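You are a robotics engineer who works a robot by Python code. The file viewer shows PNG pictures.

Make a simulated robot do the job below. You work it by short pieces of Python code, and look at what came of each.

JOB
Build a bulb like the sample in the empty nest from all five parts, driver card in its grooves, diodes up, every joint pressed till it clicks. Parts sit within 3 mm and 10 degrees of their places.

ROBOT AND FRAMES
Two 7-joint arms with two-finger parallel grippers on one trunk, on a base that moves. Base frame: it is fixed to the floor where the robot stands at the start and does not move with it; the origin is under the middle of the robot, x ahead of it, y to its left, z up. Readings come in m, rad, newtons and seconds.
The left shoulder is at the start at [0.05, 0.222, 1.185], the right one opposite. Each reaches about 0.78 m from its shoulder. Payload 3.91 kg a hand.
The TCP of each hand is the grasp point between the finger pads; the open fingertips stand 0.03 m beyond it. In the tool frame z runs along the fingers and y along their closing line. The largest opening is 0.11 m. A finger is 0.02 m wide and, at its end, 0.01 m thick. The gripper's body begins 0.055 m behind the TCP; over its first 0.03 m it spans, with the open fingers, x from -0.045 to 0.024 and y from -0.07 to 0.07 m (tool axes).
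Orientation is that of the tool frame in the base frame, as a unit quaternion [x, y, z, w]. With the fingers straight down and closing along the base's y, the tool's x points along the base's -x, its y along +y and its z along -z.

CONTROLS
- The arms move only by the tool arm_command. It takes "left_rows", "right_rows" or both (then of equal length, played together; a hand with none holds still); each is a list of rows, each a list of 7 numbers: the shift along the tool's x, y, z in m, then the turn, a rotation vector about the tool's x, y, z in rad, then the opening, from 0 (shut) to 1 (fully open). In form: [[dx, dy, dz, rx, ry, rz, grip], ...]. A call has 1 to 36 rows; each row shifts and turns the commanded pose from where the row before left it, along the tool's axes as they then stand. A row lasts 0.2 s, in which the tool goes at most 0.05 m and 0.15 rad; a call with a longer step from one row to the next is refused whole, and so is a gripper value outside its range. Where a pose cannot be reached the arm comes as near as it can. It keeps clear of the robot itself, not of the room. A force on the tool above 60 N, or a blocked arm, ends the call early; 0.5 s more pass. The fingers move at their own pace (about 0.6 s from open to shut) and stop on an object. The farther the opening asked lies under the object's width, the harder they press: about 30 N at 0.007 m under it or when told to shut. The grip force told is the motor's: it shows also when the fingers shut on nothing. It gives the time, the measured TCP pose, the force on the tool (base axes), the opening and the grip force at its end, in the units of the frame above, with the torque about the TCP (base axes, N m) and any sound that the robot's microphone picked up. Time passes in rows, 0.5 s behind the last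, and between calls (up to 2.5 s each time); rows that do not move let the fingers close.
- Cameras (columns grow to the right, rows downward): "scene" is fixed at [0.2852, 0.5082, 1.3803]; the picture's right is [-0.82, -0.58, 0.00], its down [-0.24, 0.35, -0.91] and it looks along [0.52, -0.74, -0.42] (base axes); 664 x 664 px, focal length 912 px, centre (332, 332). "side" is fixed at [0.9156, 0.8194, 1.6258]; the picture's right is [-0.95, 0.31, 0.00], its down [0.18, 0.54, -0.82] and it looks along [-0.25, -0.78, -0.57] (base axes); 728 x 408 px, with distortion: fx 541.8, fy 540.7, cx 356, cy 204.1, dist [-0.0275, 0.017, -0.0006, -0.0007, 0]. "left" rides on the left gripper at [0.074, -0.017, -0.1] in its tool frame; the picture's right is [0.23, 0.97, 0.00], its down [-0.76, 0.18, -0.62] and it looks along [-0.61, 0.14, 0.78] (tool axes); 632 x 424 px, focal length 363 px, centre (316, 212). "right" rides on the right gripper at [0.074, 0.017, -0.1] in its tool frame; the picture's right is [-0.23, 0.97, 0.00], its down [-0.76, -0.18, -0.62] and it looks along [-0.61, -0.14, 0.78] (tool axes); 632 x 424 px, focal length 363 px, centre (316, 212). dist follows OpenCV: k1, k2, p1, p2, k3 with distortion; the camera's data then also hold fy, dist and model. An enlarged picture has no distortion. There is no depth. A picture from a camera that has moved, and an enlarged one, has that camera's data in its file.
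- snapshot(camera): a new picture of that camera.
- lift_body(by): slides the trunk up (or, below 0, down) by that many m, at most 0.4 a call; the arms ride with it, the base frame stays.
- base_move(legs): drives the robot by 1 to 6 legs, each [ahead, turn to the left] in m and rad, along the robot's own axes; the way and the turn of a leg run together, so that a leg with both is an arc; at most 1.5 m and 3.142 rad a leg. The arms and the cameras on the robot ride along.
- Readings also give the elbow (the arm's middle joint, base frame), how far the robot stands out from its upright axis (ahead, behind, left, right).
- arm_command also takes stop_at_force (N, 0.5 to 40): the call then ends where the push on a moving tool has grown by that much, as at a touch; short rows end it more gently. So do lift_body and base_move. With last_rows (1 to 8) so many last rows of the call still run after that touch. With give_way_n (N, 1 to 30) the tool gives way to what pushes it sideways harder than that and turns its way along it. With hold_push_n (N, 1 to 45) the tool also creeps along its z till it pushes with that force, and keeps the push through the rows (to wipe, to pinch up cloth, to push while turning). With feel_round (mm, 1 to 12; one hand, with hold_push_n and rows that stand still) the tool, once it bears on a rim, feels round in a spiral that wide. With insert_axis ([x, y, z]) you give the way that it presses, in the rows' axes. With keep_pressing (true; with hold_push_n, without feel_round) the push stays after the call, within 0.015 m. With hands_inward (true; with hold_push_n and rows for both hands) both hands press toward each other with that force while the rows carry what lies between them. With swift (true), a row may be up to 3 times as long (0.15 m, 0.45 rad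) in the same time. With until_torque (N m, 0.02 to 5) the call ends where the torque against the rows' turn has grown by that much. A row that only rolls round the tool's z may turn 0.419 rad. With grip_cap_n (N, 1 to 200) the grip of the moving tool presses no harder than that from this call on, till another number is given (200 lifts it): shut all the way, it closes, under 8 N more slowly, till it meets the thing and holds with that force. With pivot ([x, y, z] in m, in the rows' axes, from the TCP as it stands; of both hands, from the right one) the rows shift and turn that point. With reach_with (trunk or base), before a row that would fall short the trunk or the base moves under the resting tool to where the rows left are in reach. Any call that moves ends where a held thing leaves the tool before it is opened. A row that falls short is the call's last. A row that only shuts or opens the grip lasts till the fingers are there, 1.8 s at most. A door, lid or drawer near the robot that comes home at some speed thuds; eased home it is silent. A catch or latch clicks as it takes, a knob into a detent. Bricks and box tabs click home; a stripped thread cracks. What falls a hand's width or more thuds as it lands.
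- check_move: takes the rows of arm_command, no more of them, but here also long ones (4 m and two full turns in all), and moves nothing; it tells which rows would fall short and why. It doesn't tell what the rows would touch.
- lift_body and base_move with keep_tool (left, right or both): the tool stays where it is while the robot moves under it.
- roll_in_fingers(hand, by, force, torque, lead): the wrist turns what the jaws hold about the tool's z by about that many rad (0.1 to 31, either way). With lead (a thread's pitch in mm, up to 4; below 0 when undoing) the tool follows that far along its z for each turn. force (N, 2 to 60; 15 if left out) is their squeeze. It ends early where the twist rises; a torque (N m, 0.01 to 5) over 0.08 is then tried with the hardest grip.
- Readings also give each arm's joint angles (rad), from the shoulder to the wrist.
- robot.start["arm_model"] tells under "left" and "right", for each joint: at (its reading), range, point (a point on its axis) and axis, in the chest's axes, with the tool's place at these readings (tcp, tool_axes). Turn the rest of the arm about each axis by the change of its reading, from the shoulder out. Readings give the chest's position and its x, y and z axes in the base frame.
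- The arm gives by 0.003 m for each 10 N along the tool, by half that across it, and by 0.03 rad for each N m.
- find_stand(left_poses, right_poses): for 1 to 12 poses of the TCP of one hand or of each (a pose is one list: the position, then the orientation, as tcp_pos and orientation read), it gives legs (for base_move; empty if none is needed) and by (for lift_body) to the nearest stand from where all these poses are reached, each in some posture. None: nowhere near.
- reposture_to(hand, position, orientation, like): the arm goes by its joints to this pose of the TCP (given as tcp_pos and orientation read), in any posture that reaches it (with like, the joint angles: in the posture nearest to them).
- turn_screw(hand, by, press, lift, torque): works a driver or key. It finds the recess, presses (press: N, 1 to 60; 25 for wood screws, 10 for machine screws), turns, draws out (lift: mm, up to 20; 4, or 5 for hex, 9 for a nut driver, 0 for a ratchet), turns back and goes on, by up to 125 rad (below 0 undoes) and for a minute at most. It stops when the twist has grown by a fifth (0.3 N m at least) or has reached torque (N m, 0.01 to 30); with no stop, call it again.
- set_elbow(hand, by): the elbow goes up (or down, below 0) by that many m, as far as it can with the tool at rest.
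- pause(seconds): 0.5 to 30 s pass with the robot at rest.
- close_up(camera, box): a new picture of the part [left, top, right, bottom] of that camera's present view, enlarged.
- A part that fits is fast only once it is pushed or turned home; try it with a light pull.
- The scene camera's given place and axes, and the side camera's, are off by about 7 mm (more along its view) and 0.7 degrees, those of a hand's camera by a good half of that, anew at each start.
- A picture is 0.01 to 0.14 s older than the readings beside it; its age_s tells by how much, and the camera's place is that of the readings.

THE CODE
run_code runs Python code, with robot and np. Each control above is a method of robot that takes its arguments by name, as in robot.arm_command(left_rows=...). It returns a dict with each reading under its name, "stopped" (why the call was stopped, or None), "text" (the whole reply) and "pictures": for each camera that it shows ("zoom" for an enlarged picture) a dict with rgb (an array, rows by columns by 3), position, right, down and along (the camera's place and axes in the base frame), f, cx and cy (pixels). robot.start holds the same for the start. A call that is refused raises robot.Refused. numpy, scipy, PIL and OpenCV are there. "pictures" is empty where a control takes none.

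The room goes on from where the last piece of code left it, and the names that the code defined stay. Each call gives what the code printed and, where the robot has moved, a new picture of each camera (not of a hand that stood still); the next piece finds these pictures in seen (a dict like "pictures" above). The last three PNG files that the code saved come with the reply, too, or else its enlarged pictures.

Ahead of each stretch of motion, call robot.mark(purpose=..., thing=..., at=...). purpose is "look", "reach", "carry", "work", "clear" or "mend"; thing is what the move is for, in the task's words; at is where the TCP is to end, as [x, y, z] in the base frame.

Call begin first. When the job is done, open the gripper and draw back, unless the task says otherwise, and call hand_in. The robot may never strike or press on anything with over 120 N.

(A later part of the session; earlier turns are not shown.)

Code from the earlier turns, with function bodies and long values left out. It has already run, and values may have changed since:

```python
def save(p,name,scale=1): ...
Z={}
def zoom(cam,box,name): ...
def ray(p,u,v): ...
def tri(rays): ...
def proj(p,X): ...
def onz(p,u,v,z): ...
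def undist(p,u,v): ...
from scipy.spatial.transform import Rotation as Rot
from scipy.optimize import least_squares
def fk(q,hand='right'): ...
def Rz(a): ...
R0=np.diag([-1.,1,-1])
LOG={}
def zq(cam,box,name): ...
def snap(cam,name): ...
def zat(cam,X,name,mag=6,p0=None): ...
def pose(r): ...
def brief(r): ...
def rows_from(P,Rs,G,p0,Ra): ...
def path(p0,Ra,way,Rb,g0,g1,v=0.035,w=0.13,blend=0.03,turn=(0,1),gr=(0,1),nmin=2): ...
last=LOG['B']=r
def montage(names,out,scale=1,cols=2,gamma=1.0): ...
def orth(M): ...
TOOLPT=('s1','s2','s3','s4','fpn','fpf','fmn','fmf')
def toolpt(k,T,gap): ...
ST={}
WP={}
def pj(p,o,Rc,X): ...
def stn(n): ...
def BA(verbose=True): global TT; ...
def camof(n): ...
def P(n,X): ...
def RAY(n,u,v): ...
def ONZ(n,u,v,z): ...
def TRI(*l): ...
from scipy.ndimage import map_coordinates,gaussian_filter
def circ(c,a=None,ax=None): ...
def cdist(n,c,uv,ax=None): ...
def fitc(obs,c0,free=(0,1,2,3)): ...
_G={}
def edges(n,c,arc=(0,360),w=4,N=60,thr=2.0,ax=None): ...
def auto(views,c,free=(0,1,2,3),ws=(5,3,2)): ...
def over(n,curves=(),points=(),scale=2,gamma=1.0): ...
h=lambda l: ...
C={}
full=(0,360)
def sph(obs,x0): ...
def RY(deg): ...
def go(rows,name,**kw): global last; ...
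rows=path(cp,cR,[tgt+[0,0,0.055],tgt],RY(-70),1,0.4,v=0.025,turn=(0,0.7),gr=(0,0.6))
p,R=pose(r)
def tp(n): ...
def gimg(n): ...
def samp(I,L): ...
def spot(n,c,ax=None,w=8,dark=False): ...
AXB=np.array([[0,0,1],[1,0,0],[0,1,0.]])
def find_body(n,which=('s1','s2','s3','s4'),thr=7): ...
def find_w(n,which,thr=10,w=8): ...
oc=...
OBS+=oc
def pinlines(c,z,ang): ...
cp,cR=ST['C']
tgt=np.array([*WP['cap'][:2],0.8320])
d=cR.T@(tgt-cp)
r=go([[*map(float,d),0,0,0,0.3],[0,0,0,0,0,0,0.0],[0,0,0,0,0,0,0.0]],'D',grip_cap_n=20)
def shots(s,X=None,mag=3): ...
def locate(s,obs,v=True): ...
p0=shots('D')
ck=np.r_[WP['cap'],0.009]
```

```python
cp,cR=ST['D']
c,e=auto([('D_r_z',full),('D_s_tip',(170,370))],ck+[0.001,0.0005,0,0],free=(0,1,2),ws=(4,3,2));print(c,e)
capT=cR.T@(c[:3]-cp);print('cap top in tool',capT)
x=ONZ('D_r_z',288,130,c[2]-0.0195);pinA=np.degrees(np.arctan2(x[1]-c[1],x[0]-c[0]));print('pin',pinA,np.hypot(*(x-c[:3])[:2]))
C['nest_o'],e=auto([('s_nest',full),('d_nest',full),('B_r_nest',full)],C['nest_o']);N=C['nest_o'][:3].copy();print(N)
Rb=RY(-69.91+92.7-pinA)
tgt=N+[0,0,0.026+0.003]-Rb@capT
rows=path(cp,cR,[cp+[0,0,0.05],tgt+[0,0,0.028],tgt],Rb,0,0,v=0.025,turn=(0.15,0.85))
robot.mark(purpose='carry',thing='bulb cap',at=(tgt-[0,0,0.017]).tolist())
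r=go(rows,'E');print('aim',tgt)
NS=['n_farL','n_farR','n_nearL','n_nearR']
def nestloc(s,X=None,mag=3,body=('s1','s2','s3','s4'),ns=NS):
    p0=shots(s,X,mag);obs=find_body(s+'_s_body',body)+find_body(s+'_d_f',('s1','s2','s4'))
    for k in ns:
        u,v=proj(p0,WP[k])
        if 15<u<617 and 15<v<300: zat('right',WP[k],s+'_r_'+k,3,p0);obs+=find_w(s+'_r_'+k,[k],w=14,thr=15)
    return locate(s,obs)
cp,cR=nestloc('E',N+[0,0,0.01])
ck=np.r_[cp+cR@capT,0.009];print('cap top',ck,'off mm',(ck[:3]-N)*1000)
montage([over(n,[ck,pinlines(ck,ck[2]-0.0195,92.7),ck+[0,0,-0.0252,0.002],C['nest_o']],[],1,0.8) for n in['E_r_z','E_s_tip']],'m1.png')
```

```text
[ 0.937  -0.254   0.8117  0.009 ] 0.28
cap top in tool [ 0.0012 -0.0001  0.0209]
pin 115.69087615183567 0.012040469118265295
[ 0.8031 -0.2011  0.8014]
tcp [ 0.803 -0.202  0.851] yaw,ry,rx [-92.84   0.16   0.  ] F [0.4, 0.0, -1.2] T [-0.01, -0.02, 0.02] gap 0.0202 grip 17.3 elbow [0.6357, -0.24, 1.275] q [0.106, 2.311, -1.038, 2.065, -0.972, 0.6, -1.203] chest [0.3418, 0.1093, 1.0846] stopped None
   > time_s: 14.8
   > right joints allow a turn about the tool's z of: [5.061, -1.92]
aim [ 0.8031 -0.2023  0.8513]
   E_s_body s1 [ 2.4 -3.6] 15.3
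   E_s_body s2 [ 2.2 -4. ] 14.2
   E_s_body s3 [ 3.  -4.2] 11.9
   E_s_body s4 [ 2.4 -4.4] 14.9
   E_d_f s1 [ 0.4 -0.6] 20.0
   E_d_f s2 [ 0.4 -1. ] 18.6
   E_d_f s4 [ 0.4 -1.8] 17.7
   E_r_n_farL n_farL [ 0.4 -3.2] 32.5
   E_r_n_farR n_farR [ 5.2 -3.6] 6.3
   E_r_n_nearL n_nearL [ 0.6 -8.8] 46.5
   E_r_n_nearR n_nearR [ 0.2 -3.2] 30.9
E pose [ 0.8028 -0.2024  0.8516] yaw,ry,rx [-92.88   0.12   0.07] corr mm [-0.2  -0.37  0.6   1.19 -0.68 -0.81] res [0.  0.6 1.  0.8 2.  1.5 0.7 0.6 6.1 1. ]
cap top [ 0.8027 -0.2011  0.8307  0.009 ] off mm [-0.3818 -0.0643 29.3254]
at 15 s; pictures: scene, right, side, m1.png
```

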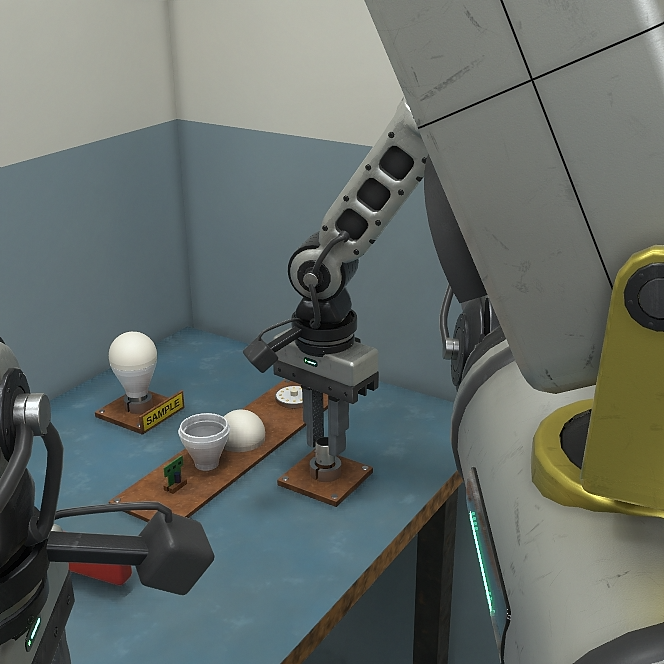

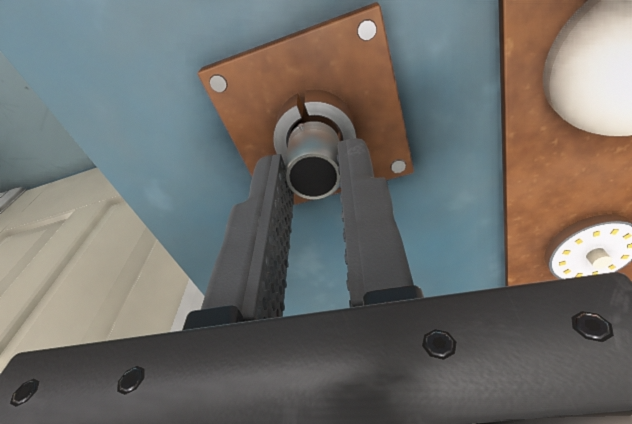

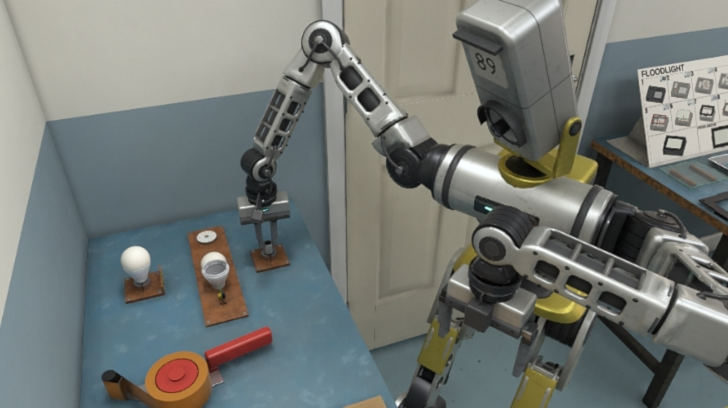

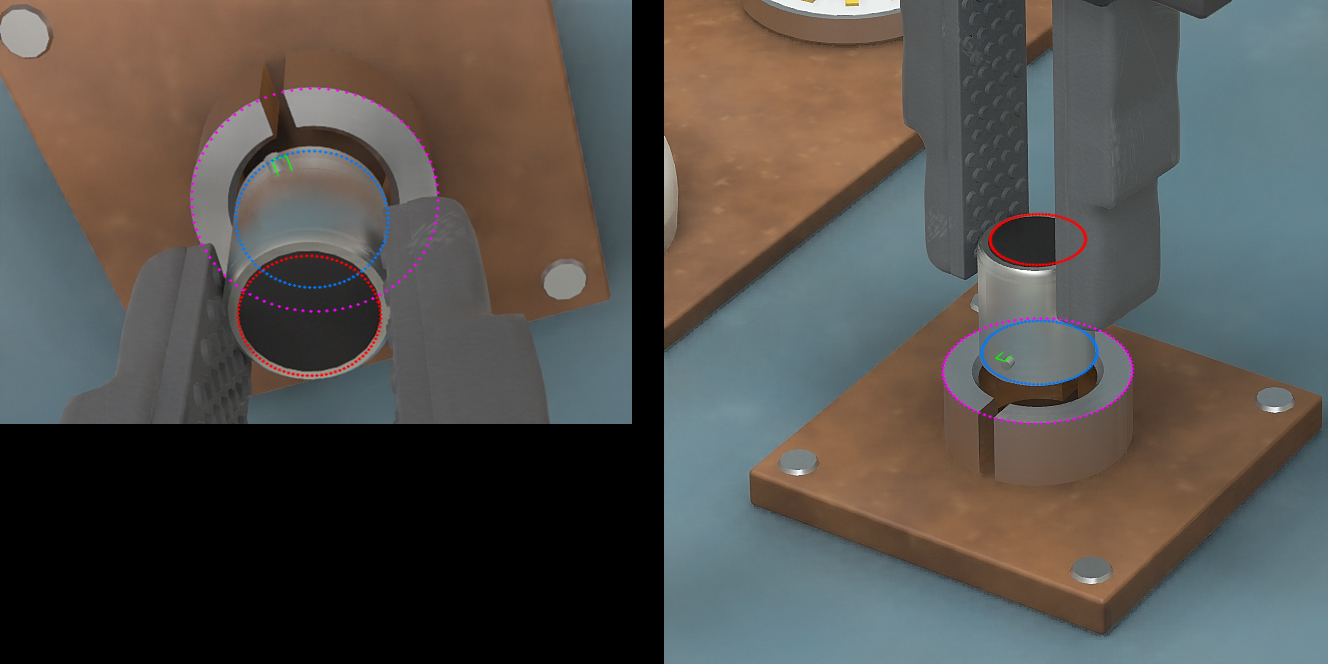

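```python
zat('right',N+[0,0.004,0.014],'E_r_6',5)
c,e=auto([('E_r_z',full),('E_s_tip',(190,380))],ck+[0,0.0005,-0.0003,0],free=(0,1,2),ws=(4,3,2));print(c,e,(c[:3]-N)*1000)
ck=c
im1=over('E_r_6',[ck,pinlines(ck,ck[2]-0.0195,92.7),ck+[0,0,-0.0252,0.002],pinlines(ck,ck[2]-0.0195,98)],[],2,0.8)
im2=over('E_s_tip',[ck,pinlines(ck,ck[2]-0.0195,98),ck+[0,0,-0.0252,0.002]],[],4,0.8)[800:1800,1050:1950]
montage([im1],'m1.png',cols=1);montage([im2],'m2.png',cols=1)
```

```text
[ 0.8028 -0.2006  0.8304  0.009 ] 0.21 [-0.2473  0.4317 29.0471]
at 15 s; pictures: m1.png, m2.png
```

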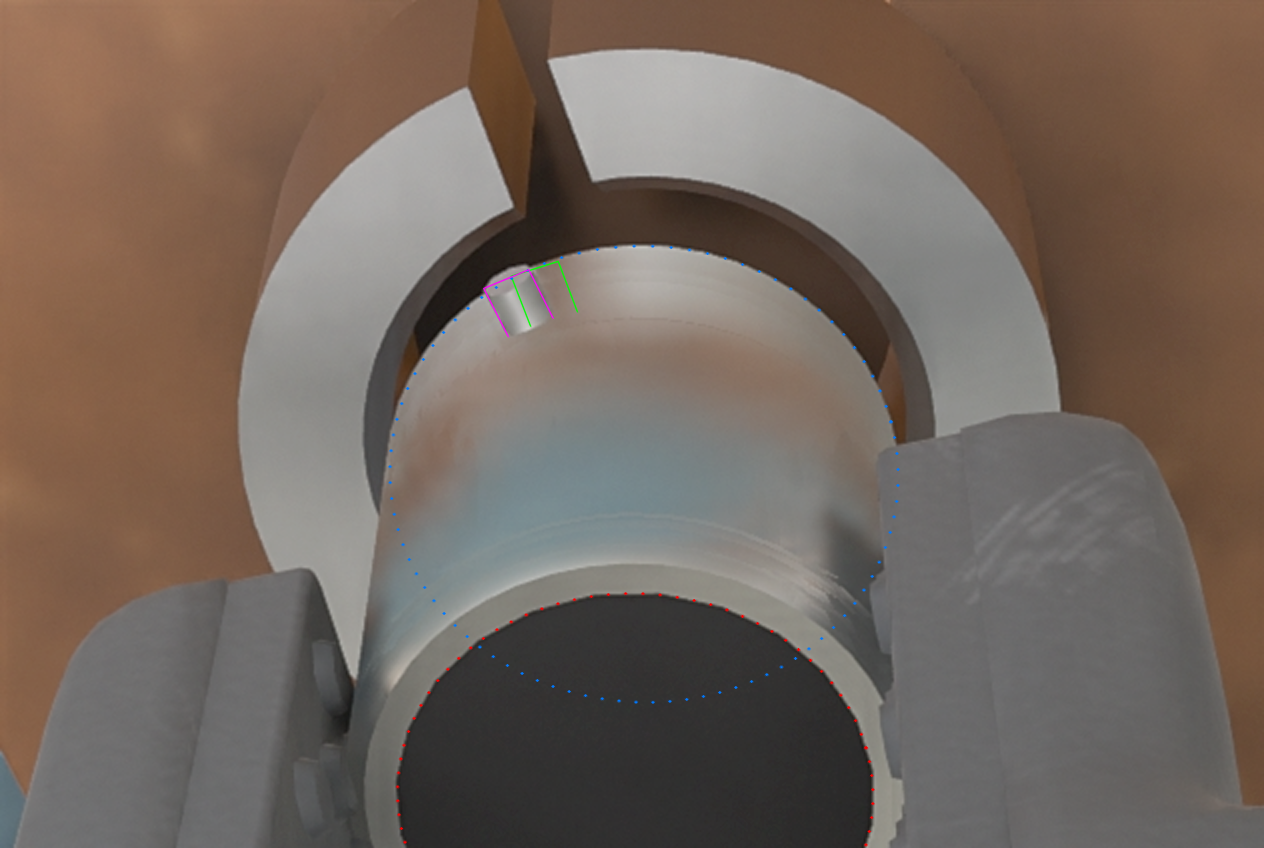

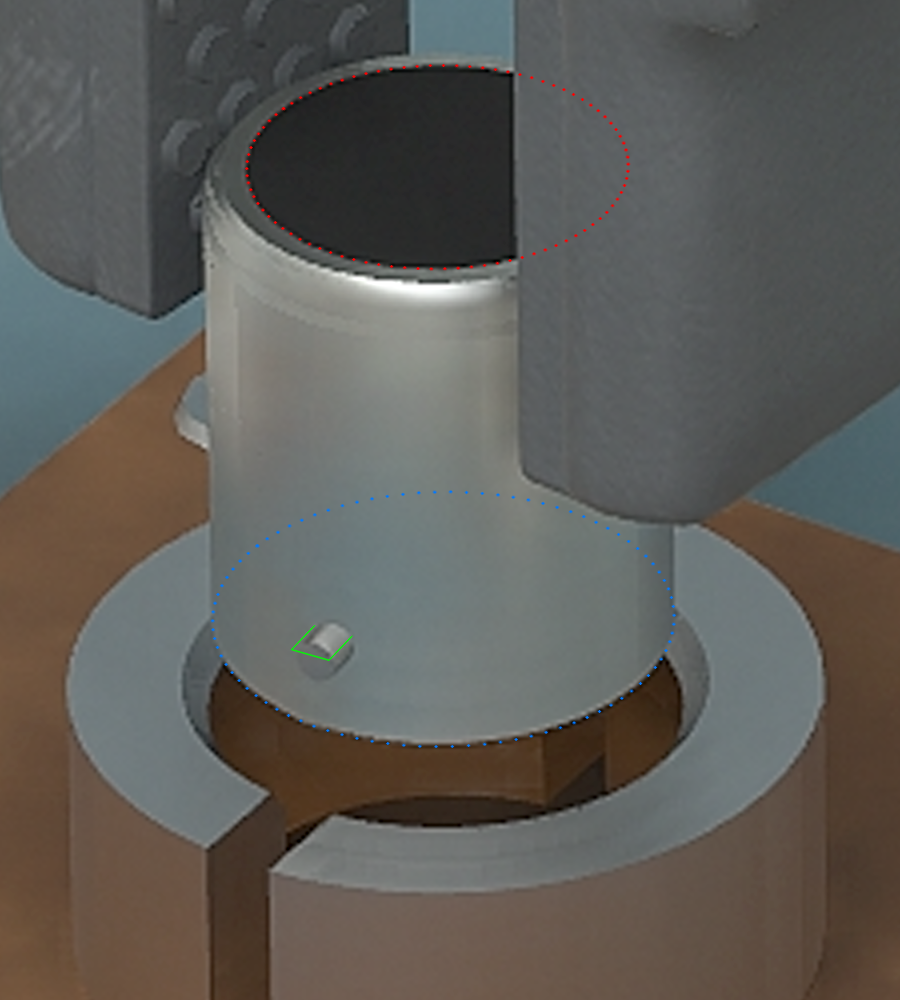

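```python
m=(ONZ('E_r_6',469/2,87/2,N[2])+ONZ('E_r_6',549/2,60/2,N[2]))/2-N;print('slot',np.degrees(np.arctan2(m[1],m[0])))
cp,cR=ST['E'];capT=cR.T@(ck[:3]-cp)
Rb=RY(-92.88-5.4)
zs=[0.0275,0.026,0.024,0.022,0.020,0.018,0.016,0.014,0.0125,0.0115,0.0105]
Pp=[N+[0,0,z]-Rb@capT for z in zs]
Rs=[Rot.from_matrix(np.stack([cR,Rb])).mean().as_matrix()]+[Rb]*(len(zs)-1)
robot.mark(purpose='carry',thing='bulb cap',at=Pp[-2].tolist())
r=go(rows_from(Pp,Rs,[0]*len(zs),cp,cR),'F',stop_at_force=8)
cp,cR=nestloc('F',N+[0,0,0.005])
ck=np.r_[cp+cR@capT,0.009]
c,e=auto([('F_r_z',full),('F_s_tip',(190,380))],ck,free=(0,1,2),ws=(4,3,2));print(c,e,(c[:3]-N)*1000)
montage([over(n,[c,pinlines(c,c[2]-0.02,92.7),C['nest_o']],[],1,0.8) for n in['F_r_z','F_s_tip']],'m1.png')
```

```text
slot 93.12912288137748
tcp [ 0.8024 -0.2019  0.8344] yaw,ry,rx [-98.03   0.09  -0.08] F [0.0, -0.6, 5.7] T [0.0, 0.01, -0.01] gap 0.0202 grip 17.5 elbow [0.6459, -0.2403, 1.263] q [0.044, 2.279, -1.03, 2.054, -0.984, 0.541, -1.1] chest [0.3416, 0.1095, 1.0847] stopped None
   > time_s: 17.1
   > right joints allow a turn about the tool's z of: [5.236, -2.094]
   F_s_body s1 [1.8 0.2] 13.2
   F_s_body s2 [2.  0.8] 12.6
   F_s_body s3 [ 2.4 -3.6] 11.9
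   F_s_body s4 [ 2.  -3.8] 14.7
   F_d_f s1 [-0.8 -1.2] 19.1
   F_d_f s2 [-1.  -1.2] 18.8
   F_d_f s4 [-1.  -1.2] 16.2
   F_r_n_farL n_farL [-3.6 -1.4] 27.2
   F_r_n_farR n_farR [8.  5.4] 7.0
   F_r_n_nearL n_nearL [-4.2 -9.2] 40.9
   F_r_n_nearR n_nearR [-3.  -3.2] 28.7
F pose [ 0.8026 -0.2025  0.8346] yaw,ry,rx [-98.02  -0.03   0.04] corr mm [ 0.24 -0.6   0.17  2.09 -1.97  0.06] res [4.1 5.1 1.1 1.  0.3 0.5 0.8 1.6 6.7 1. ]
[ 0.8029 -0.2008  0.8135  0.009 ] 0.24 [-0.196   0.2842 12.134 ]
at 17 s; pictures: scene, right, side, m1.png
```

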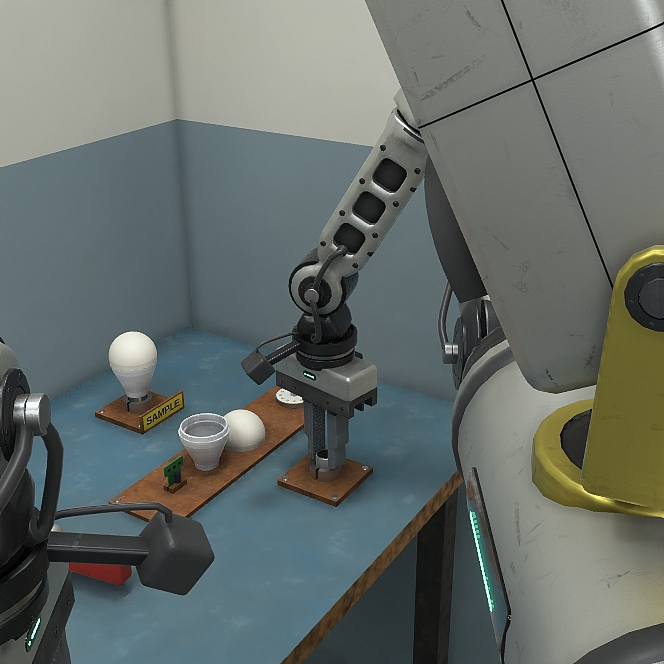

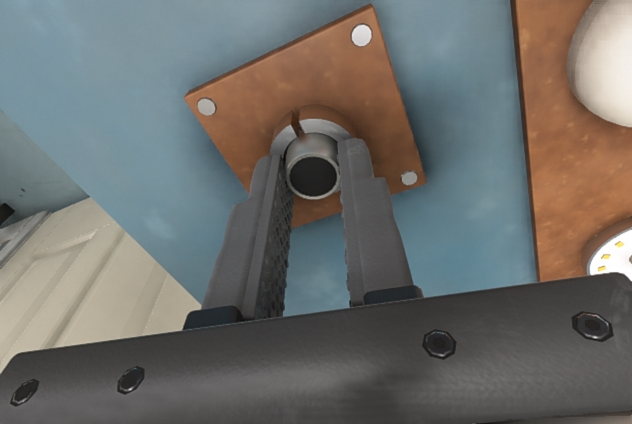

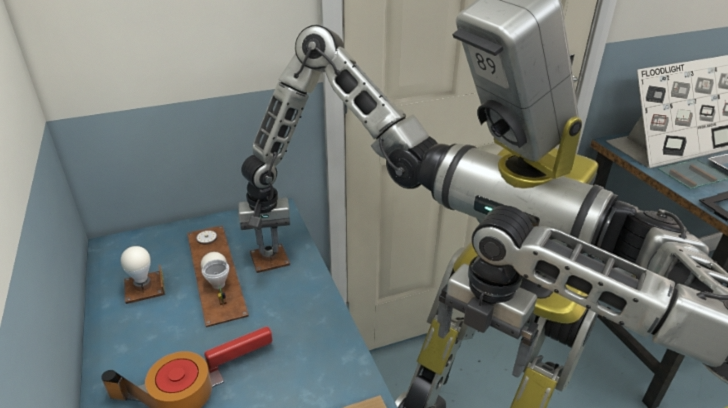

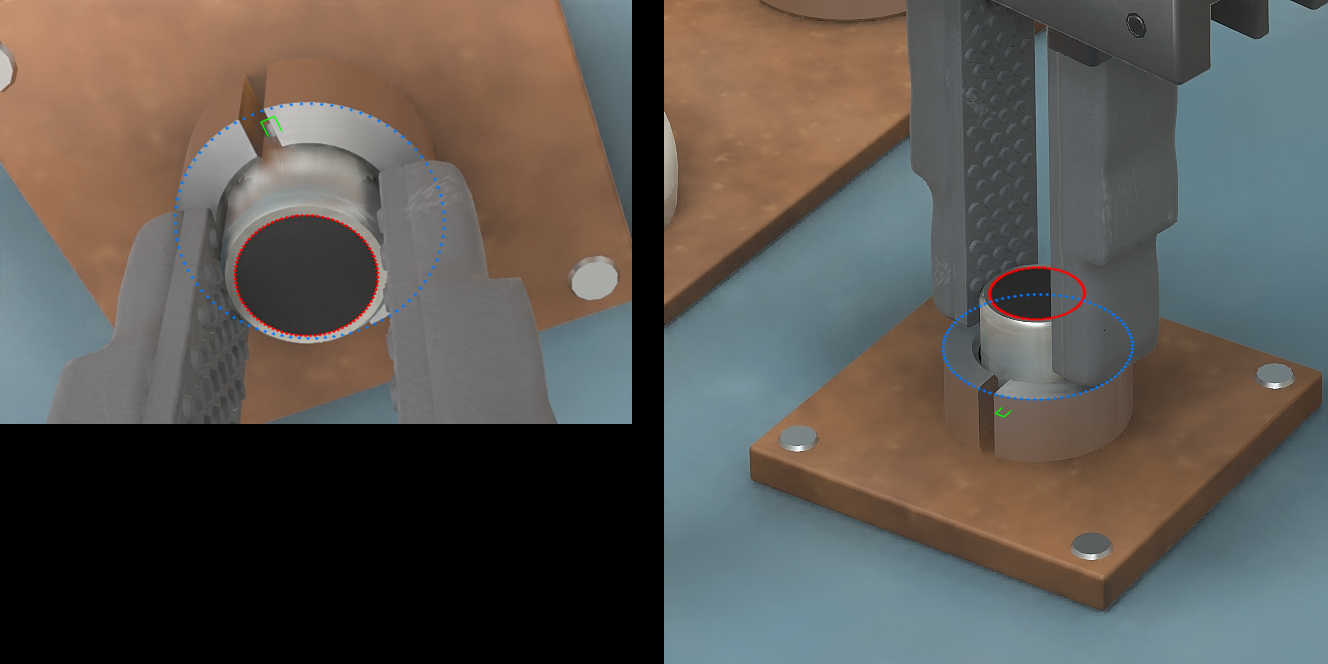

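```python
C['h_i'],e=auto([('s_parts1',full),('B_r_hous',full)],C['h_i'],ws=(2,2));H0=C['h_i'][:3].copy();print(H0)
cp,cR=ST['F']
up=cp+[0,0,0.02]
robot.mark(purpose='clear',thing='bulb cap',at=up.tolist())
r=go([[0,0,-0.0015,0,0,0,0.3],[0,0,0,0,0,0,0.36],[0,0,-0.007,0,0,0,0.42],[0,0,-0.013,0,0,0,0.48]],'G0')
tgt=np.array([H0[0],H0[1],0.8515])
rows=path(up,cR,[[up[0],up[1],0.9],tgt+[0,0,0.052],tgt],RY(-87.3),0.48,0.75,v=0.028,blend=0.025,turn=(0.1,0.7),gr=(0,0.5))
robot.mark(purpose='reach',thing='bulb housing',at=tgt.tolist())
r=go(rows,'G');print('aim',tgt)
p0=shots('G',H0-[0,0,0.012],1.8)
cp,cR=locate('G',find_body('G_s_body')+find_body('G_d_f',('s1','s2','s4')))
montage([over(n,[C['h_i'],C['h_s']],tp(n),1,0.9) for n in['G_r_z','G_s_tip']],'m1.png')
```

```text
[ 0.9307 -0.1397  0.8384]
tcp [ 0.8024 -0.2004  0.8541] yaw,ry,rx [-98.11   0.09  -0.08] F [1.0, -0.9, -0.2] T [0.02, 0.0, 0.0] gap 0.0529 grip 0.0 elbow [0.6368, -0.2372, 1.2752] q [0.098, 2.325, -1.037, 2.066, -0.949, 0.593, -1.129] chest [0.3419, 0.1093, 1.0845] stopped None
   > time_s: 18.4
   > right joints allow a turn about the tool's z of: [5.061, -2.094]
tcp [ 0.9301 -0.1404  0.8495] yaw,ry,rx [-87.73  -0.08   0.08] F [0.0, -0.5, -0.1] T [0.02, -0.04, 0.01] gap 0.0828 grip 0.1 elbow [0.714, -0.2154, 1.2193] q [-0.354, 2.115, -0.384, 1.623, -0.935, 0.867, -1.196] chest [0.3418, 0.1092, 1.0847] stopped None
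   > time_s: 20.8
   > right joints allow a turn about the tool's z of: [4.887, -1.92]
aim [ 0.9307 -0.1397  0.8515]
   G_s_body s1 [-3.2 -4.8] 14.0
   G_s_body s2 [-3.6 -4.6] 13.5
   G_s_body s3 [-3.4 -3.4] 10.0
   G_s_body s4 [-3.2 -2.8] 13.5
   G_d_f s1 [-2.6 -0.2] 19.6
   G_d_f s2 [-2.6 -0.8] 19.5
   G_d_f s4 [-2.6  0. ] 16.3
G pose [ 0.9308 -0.1404  0.85  ] yaw,ry,rx [-87.7    0.06   0.09] corr mm [ 0.69 -0.03  0.5   0.05  2.44  0.55] res [0.6 0.7 0.1 0.4 1.2 0.1 0.6]
at 21 s; pictures: scene, right, side, m1.png
```

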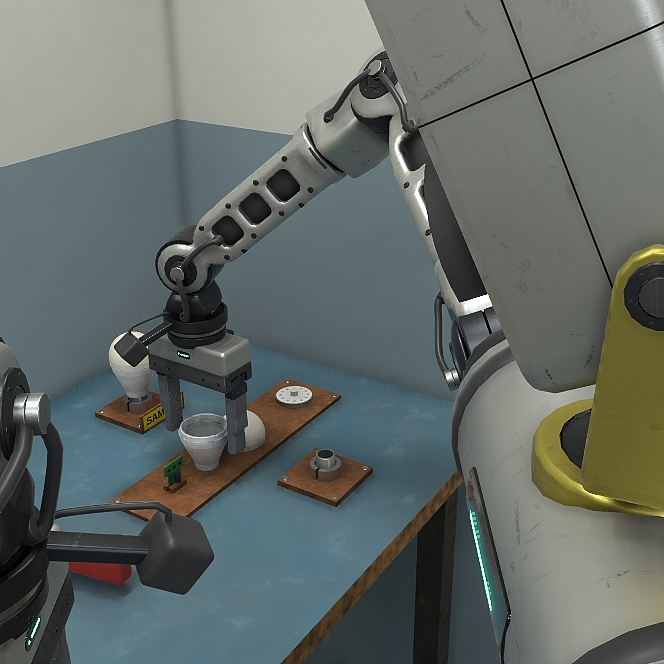

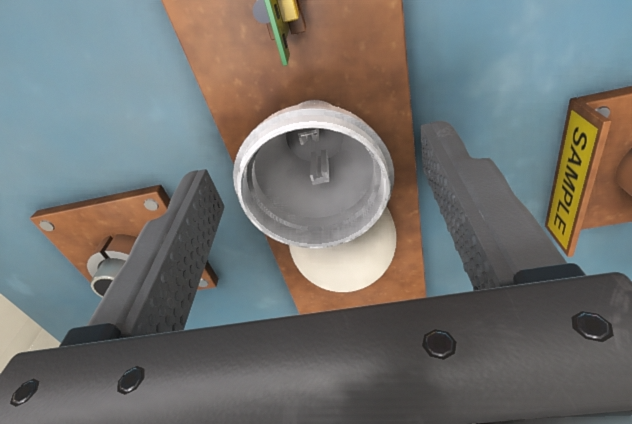

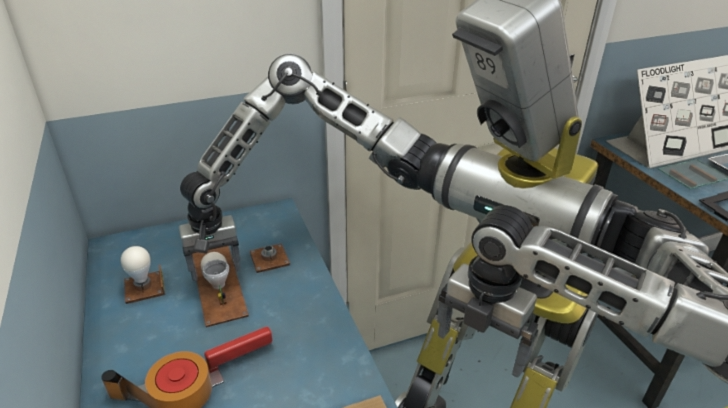

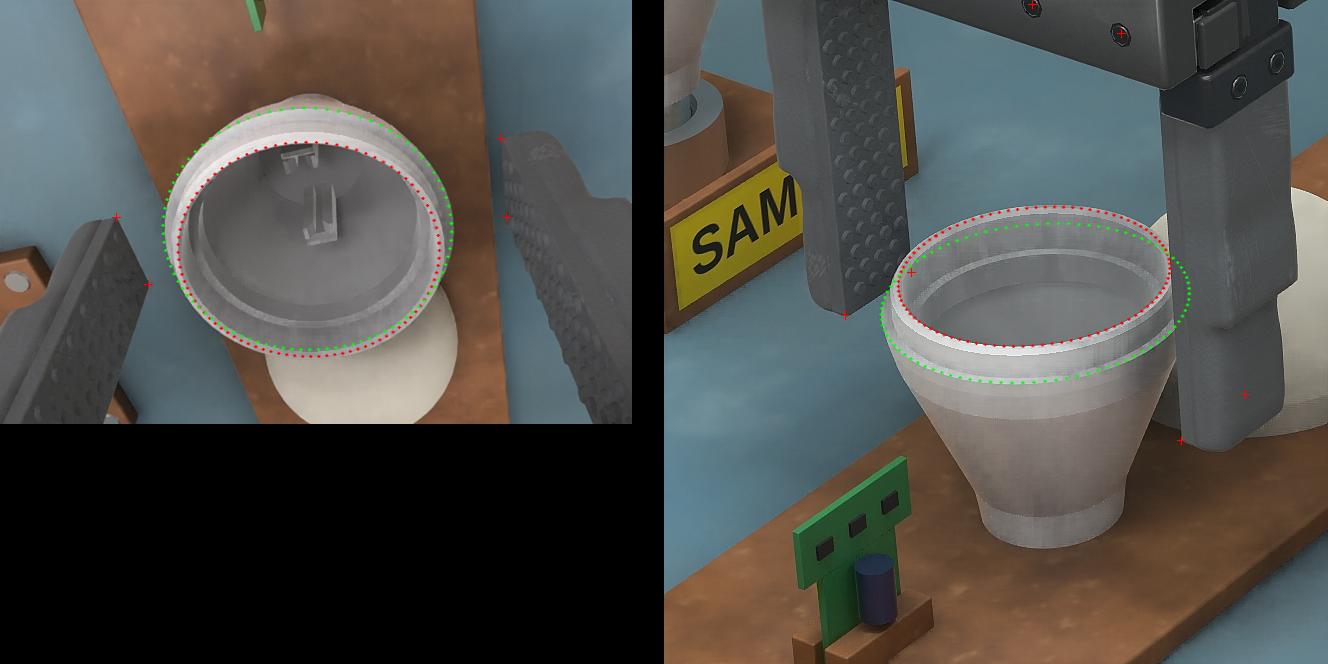

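```python
zat('right',(315,156),'G_r_gr',6);zat('right',(280,35),'G_r_card',6);zat('scene',N+[0,0,0.01],'G_s_nest',6);zat('side',N+[0,0,0.01],'G_d_nest',6)
C['capN'],e=auto([('G_s_nest',full),('G_d_nest',full)],np.r_[N+[0,0,0.0121],0.009],free=(0,1),ws=(3,2));print('cap in nest',(C['capN'][:3]-N)*1000,e)
robot.mark(purpose='reach',thing='bulb housing',at=ST['G'][0].tolist())
r=go([[0,0,0,0,0,0,0.0],[0,0,0,0,0,0,0.0]],'H',grip_cap_n=28)
p0=shots('H',H0-[0,0,0.02],2.2);zat('right',(315,156),'H_r_gr',6)
cp,cR=locate('H',find_body('H_s_body')+find_body('H_d_f',('s1','s2','s4')))
montage([over(n,[C['h_i'],C['h_b']],[],1,0.9) for n in['H_r_z','H_s_tip']],'m1.png')
def enh(im): 
    g=im.astype(float);lo,hi=np.percentile(g,[0.5,99.5]);return np.clip((g-lo)/(hi-lo)*255,0,255).astype(np.uint8)
montage([enh(over(n,[],[],2)[:,330:930]) for n in['B_r_gr','G_r_gr','H_r_gr']],'m2.png',cols=3)
```

```text
cap in nest [-0.1985  0.1741 12.1   ] 0.25
tcp [ 0.9301 -0.1403  0.8494] yaw,ry,rx [-87.73  -0.08   0.08] F [0.5, -0.3, -0.6] T [-0.01, 0.01, 0.0] gap 0.0568 grip 30.0 elbow [0.714, -0.2154, 1.2193] q [-0.354, 2.115, -0.384, 1.625, -0.937, 0.867, -1.196] chest [0.3419, 0.1093, 1.0847] stopped None
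   > time_s: 21.8
   > right joints allow a turn about the tool's z of: [4.887, -1.92]
   H_s_body s1 [-1.8 -4.8] 14.9
   H_s_body s2 [-1.6 -4.4] 15.5
   H_s_body s3 [-1.2 -3.2] 10.3
   H_s_body s4 [-1.6 -3. ] 13.7
   H_d_f s1 [-1.6 -1.4] 19.2
   H_d_f s2 [-1.4 -0.4] 20.2
   H_d_f s4 [-1.4 -0.8] 17.3
H pose [ 0.9304 -0.1404  0.85  ] yaw,ry,rx [-87.72   0.05   0.09] corr mm [ 0.29 -0.09  0.59  0.08  2.28  0.17] res [0.7 0.5 0.6 0.2 0.2 1.4 0.4]
at 22 s; pictures: scene, right, side, m1.png, m2.png
```

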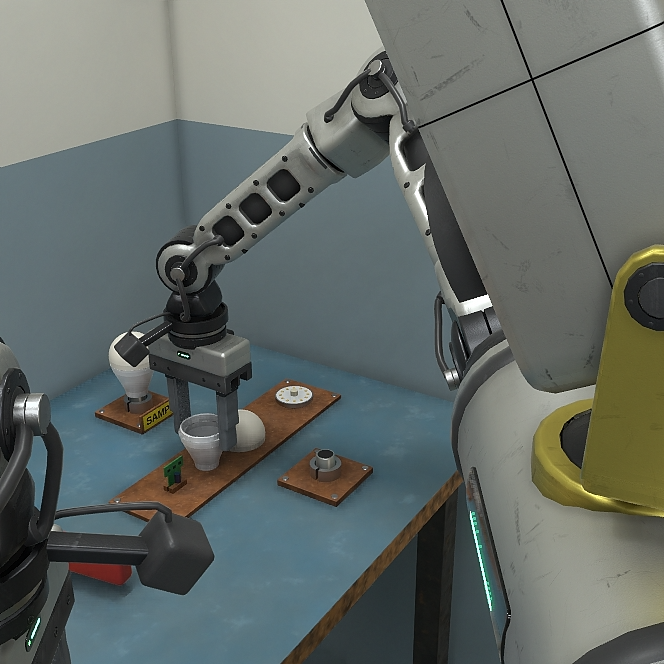

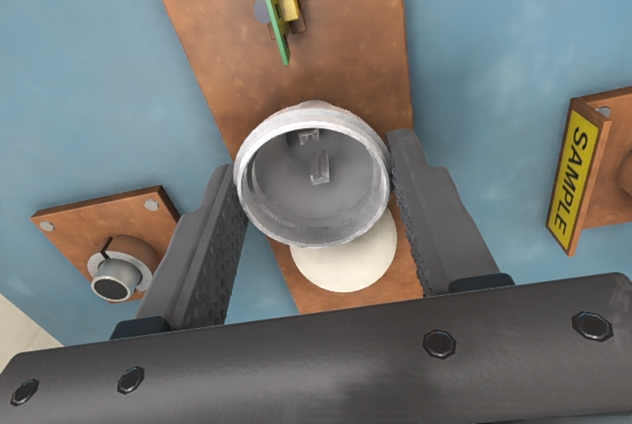

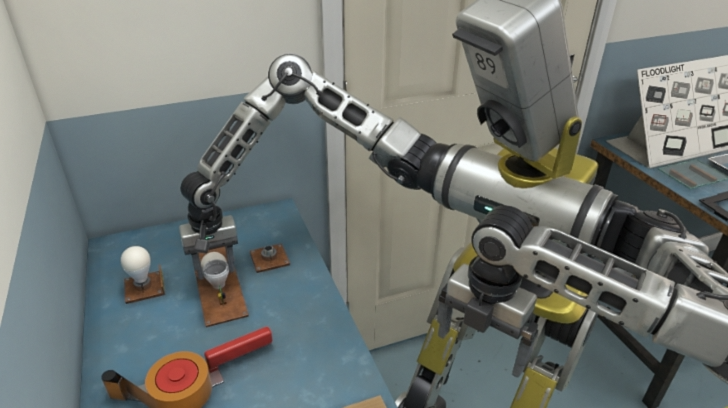

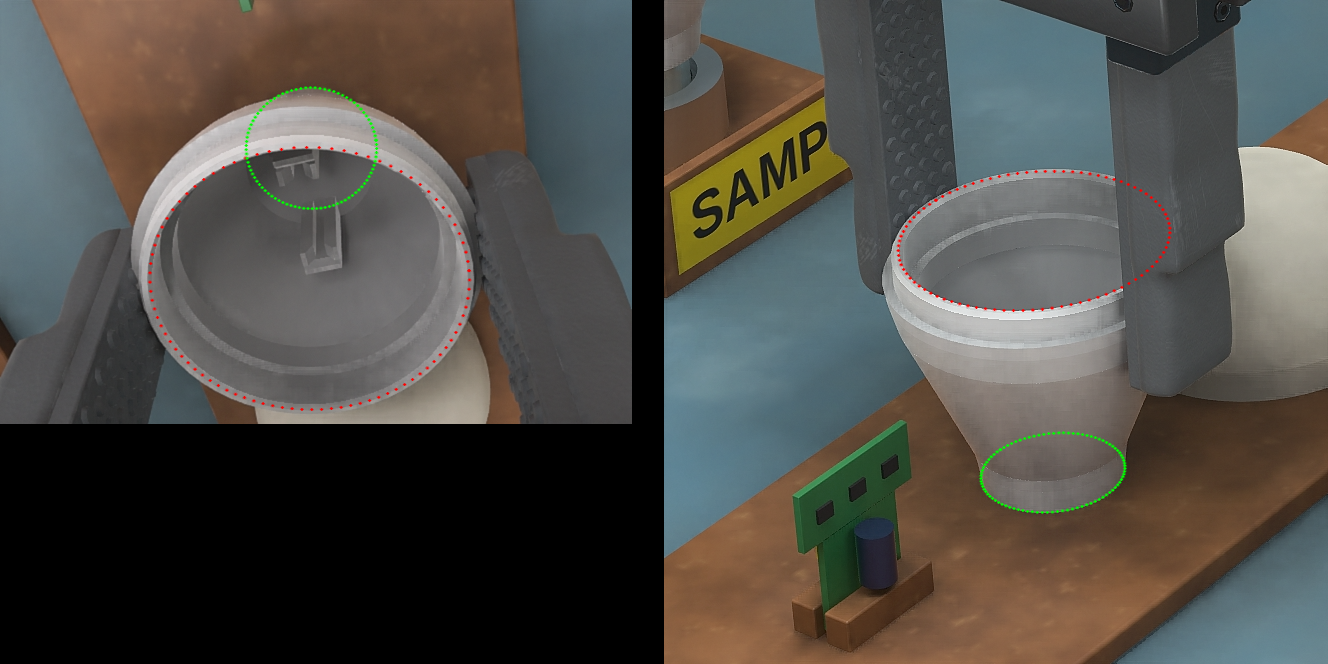

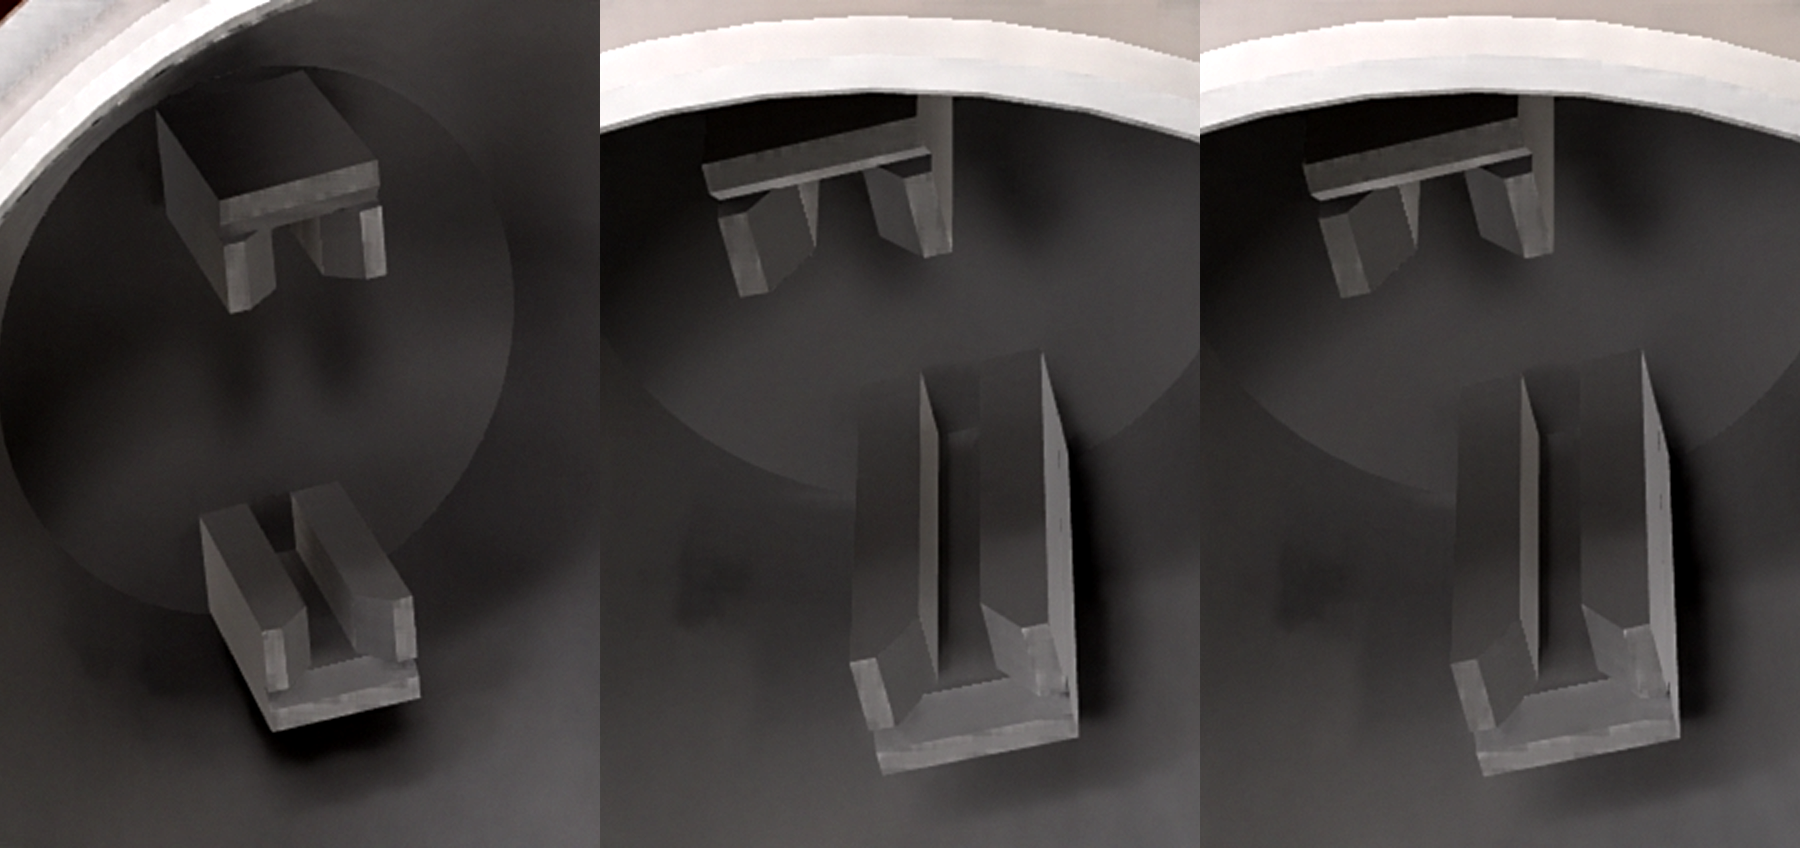

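```python
def bg(b,g): return TRI(('B_r_gr',(b[0]+330)/2,b[1]/2),('G_r_gr',(g[0]-270)/2,g[1]/2))
GP=[bg(*a) for a in[((220,200),(702,164)),((377,160),(918,119)),((273,731),(884,775)),((420,696),(1078,737)),((247,505),(920,374)),((291,493),(980,363)),((305,607),(919,617)),((354,596),(981,602)),((310,669),(938,690))]]
for x,e in GP: print(np.round(Rz(np.radians(-2.7))@(x-H0)*1000,2),e)
d=GP[0][0]+GP[1][0]-GP[2][0]-GP[3][0];gA=np.degrees(np.arctan2(d[1],d[0]));print('groove',gA)
cp,cR=ST['H'];hT=cR.T@(H0-cp);hbT=cR.T@(H0-[0,0,0.053]-cp)
Rb=RY(-87.72+float(np.clip(92.7-gA,-4,4)))
K=np.array([*(N[:2]+[-0.0001,0.0001]),N[2]+0.0121])
tgt=K+[0,0,0.003]-Rb@hbT
rows=path(cp,cR,[cp+[0,0,0.052],tgt+[0,0,0.026],tgt],Rb,0,0,v=0.025,turn=(0.15,0.85))
robot.mark(purpose='carry',thing='bulb housing',at=(tgt-[0,0,0.003]).tolist())
r=go(rows,'I');print('aim',tgt)
cp,cR=nestloc('I',K+[0,0,0.025],2.2,ns=['n_nearR','n_nearL'])
ht=np.r_[cp+cR@hT,0.0259];hb=np.r_[cp+cR@hbT,0.014]
zat('side',K+[0,0,0.02],'I_d_z',6)
ht,e=auto([('I_r_z',full),('I_s_tip',(190,380))],ht,free=(0,1,2),ws=(2,2));print('top',(ht[:3]-K)*1000,e)
hb,e=auto([('I_s_tip',(-85,85)),('I_d_z',(-85,85)),('I_r_z',(-25,25))],np.r_[hb[:2],ht[2]-0.053,0.014],free=(0,1),ws=(4,3,2));print('bottom',(hb[:3]-K)*1000,e)
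montage([over(n,[ht,hb,C['nest_o']],[],1,0.9) for n in['I_r_z','I_s_tip']],'m1.png')
```

```text
[ -3.66  12.54 -24.95] [0. 0.]
[  3.6   12.49 -25.  ] [0.05 0.05]
[ -3.62 -12.41 -25.02] [0.03 0.03]
[  3.62 -12.34 -24.93] [0.03 0.03]
[ -1.21  -7.49 -45.06] [0.04 0.04]
[  1.15  -7.48 -45.05] [0.04 0.04]
[ -1.17  -7.56 -27.38] [0.04 0.04]
[  1.19  -7.55 -27.42] [0.04 0.04]
[ -1.21 -10.58 -27.15] [0.08 0.08]
groove 92.7665077199389
tcp [ 0.8029 -0.2021  0.8822] yaw,ry,rx [-87.73   0.32  -0.17] F [0.0, -0.6, -0.2] T [-0.02, 0.03, 0.03] gap 0.0568 grip 30.0 elbow [0.6145, -0.2413, 1.2857] q [0.209, 2.368, -1.037, 2.072, -0.946, 0.714, -1.316] chest [0.3419, 0.1093, 1.0842] stopped None
   > time_s: 24.3
   > right joints allow a turn about the tool's z of: [4.887, -1.92]
aim [ 0.8026 -0.2016  0.8811]
   I_s_body s1 [  3.4 -10. ] 16.0
   I_s_body s2 [  3.4 -10. ] 15.2
   I_s_body s3 [  3.2 -10. ] 15.3
   I_s_body s4 [  3.2 -10. ] 17.3
   I_d_f s1 [-1.6 -2.4] 20.4
   I_d_f s2 [-1.6 -3. ] 19.6
   I_d_f s4 [-1.6 -3. ] 19.4
   I_r_n_nearR n_nearR [ -5.8 -10. ] 46.0
I pose [ 0.8034 -0.2035  0.8835] yaw,ry,rx [-87.71   0.19  -0.16] corr mm [ 0.47 -1.41  1.26  0.12 -2.33  0.43] res [0.7 0.6 0.2 0.  3.  2.3 2.9 0.5]
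top [ 0.3645 -1.8512 58.4493] 0.38
bottom [ 0.0911 -1.8988  5.4493] 0.49
at 24 s; pictures: scene, right, side, m1.png
```

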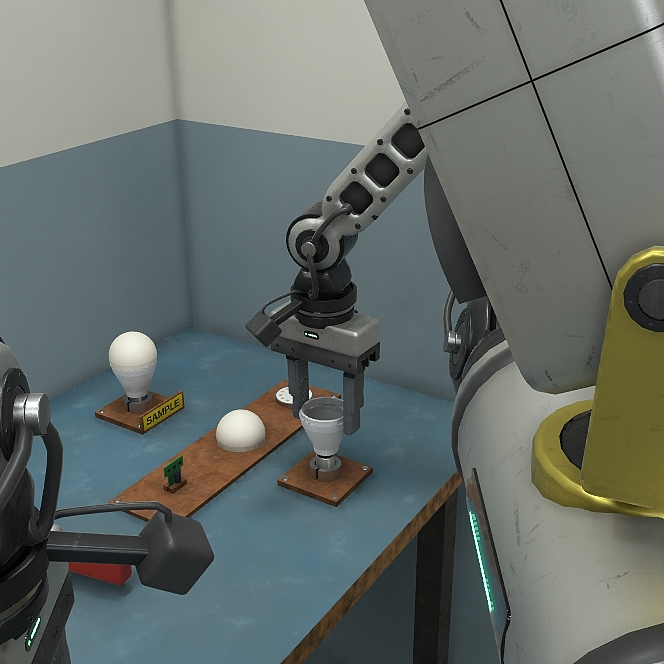

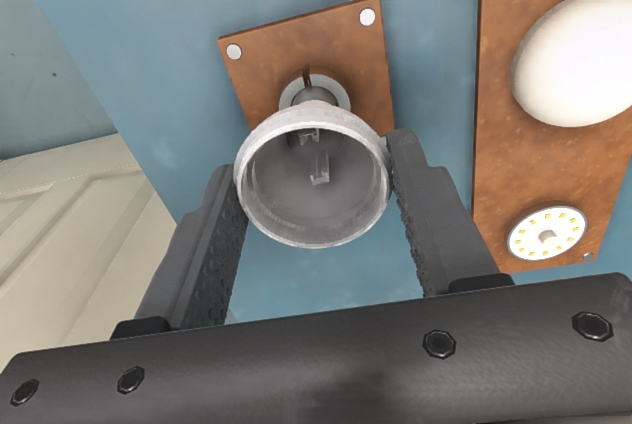

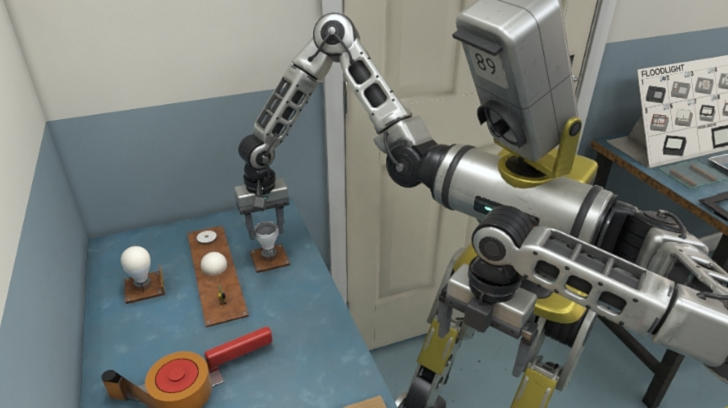

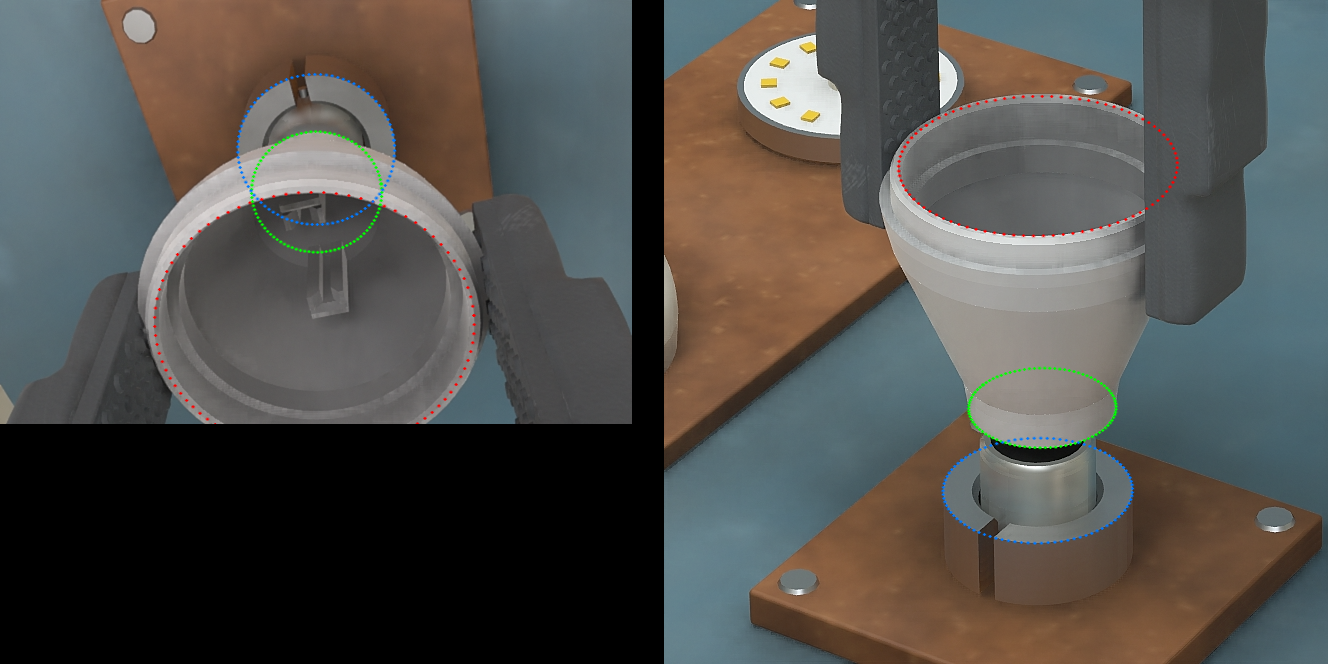

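```python
def find_body(n,which=('s1','s2','s3','s4'),thr=7,v=False):
    a,b=pose(LOG[stn(n)]);out=[]
    for k in which:
        X=a+b@toolpt(k,TT,0);q_,sc=spot(n,np.r_[X,0.0023],b@AXB,w=16 if Z[n]['cam']=='scene' else 7,dark=True)
        if sc>thr: out.append((n,k,q_[0],q_[1],0.7))
        if q_ is not None and v: print('  ',n,k,np.round(q_-P(n,X),1),round(sc,1))
    return out
del ST['I']
zat('right',(367,30),'I_r_n_nearL',3)
cp,cR=locate('I',find_body('I_s_body',v=True)+find_body('I_d_f',('s1','s2','s4'),v=True)+find_w('I_r_n_nearR',['n_nearR'],w=16)+find_w('I_r_n_nearL',['n_nearL'],w=18))
def hfit(s,ht,hb):
    ht,e=auto([(s+'_r_z',full),(s+'_s_tip',(190,380))],ht,free=(0,1,2),ws=(2,2));print('top',(ht[:3]-K)*1000,e)
    hb,e=auto([(s+'_s_tip',(-85,85)),(s+'_d_z',(-85,85)),(s+'_r_z',(-25,25))],np.r_[hb[:2],ht[2]-0.053,0.014],free=(0,1),ws=(4,3,2));print('bottom',(hb[:3]-K)*1000,e)
    return ht,hb
ht,hb=hfit('I',np.r_[cp+cR@hT,0.0259],np.r_[cp+cR@hbT,0.014])
hT=cR.T@(ht[:3]-cp);hbT=cR.T@(hb[:3]-cp)
Rb=RY(-87.7);tgt=K+[0,0,0.0015]-Rb@hbT
assert np.linalg.norm(tgt-cp)<0.007
r=go(rows_from([cp+(tgt-cp)*[.7,.7,.5],tgt],[Rb,Rb],[0,0],cp,cR),'J');print('aim',tgt)
cp,cR=nestloc('J',K+[0,0,0.025],2.2,ns=['n_nearR','n_nearL']);zat('side',K+[0,0,0.02],'J_d_z',6)
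ht,hb=hfit('J',np.r_[cp+cR@hT,0.0259],np.r_[cp+cR@hbT,0.014])
montage([over(n,[ht,hb,C['nest_o']],[],1,0.9) for n in['J_r_z','J_s_tip']],'m1.png')
```

```text
I_s_body s1 [ 2.4 -9. ] 17.2
   I_s_body s2 [ 2.4 -9. ] 17.6
   I_s_body s3 [ 2.6 -8.8] 16.6
   I_s_body s4 [ 2.8 -8.6] 16.7
   I_d_f s1 [-1.6 -3. ] 20.9
   I_d_f s2 [-1.6 -3.2] 20.3
   I_d_f s4 [-1.8 -3.4] 20.3
   I_r_n_nearR n_nearR [ -5.8 -10. ] 46.0
   I_r_n_nearL n_nearL [ -4.4 -12. ] 55.3
I pose [ 0.8033 -0.2035  0.8833] yaw,ry,rx [-87.78   0.29  -0.23] corr mm [ 0.42 -1.4   1.06 -1.16 -0.57 -0.78] res [0.5 0.6 0.4 0.1 1.4 1.2 1.2 1.5 0.8]
top [ 0.2989 -1.7462 58.4947] 0.37
bottom [ 0.0484 -1.8827  5.4947] 0.52
tcp [ 0.8021 -0.2003  0.8774] yaw,ry,rx [-87.73  -0.24   0.09] F [-0.7, 0.0, 0.4] T [-0.01, 0.0, 0.0] gap 0.0568 grip 29.9 elbow [0.6109, -0.2457, 1.2809] q [0.202, 2.361, -1.04, 2.082, -0.96, 0.688, -1.302] chest [0.3419, 0.1093, 1.0842] stopped None
   > time_s: 25.1
   > right joints allow a turn about the tool's z of: [4.887, -1.92]
aim [ 0.8029 -0.2019  0.8793]
   J_r_n_nearR n_nearR [-4.4 -4. ] 43.3
   J_r_n_nearL n_nearL [-4.2 -6.6] 57.3
J pose [ 0.8027 -0.201   0.8778] yaw,ry,rx [-87.79  -0.19   0.03] corr mm [ 0.58 -0.69  0.36 -1.02  0.85 -0.98] res [0.3 0.4 0.7 0.2 0.2 0.4 0.1 0.9 1.5]
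top [-0.2315  0.7364 52.9609] 0.26
bottom [-0.1249  0.8252 -0.0391] 0.49
at 25 s; pictures: scene, right, side, m1.png
```

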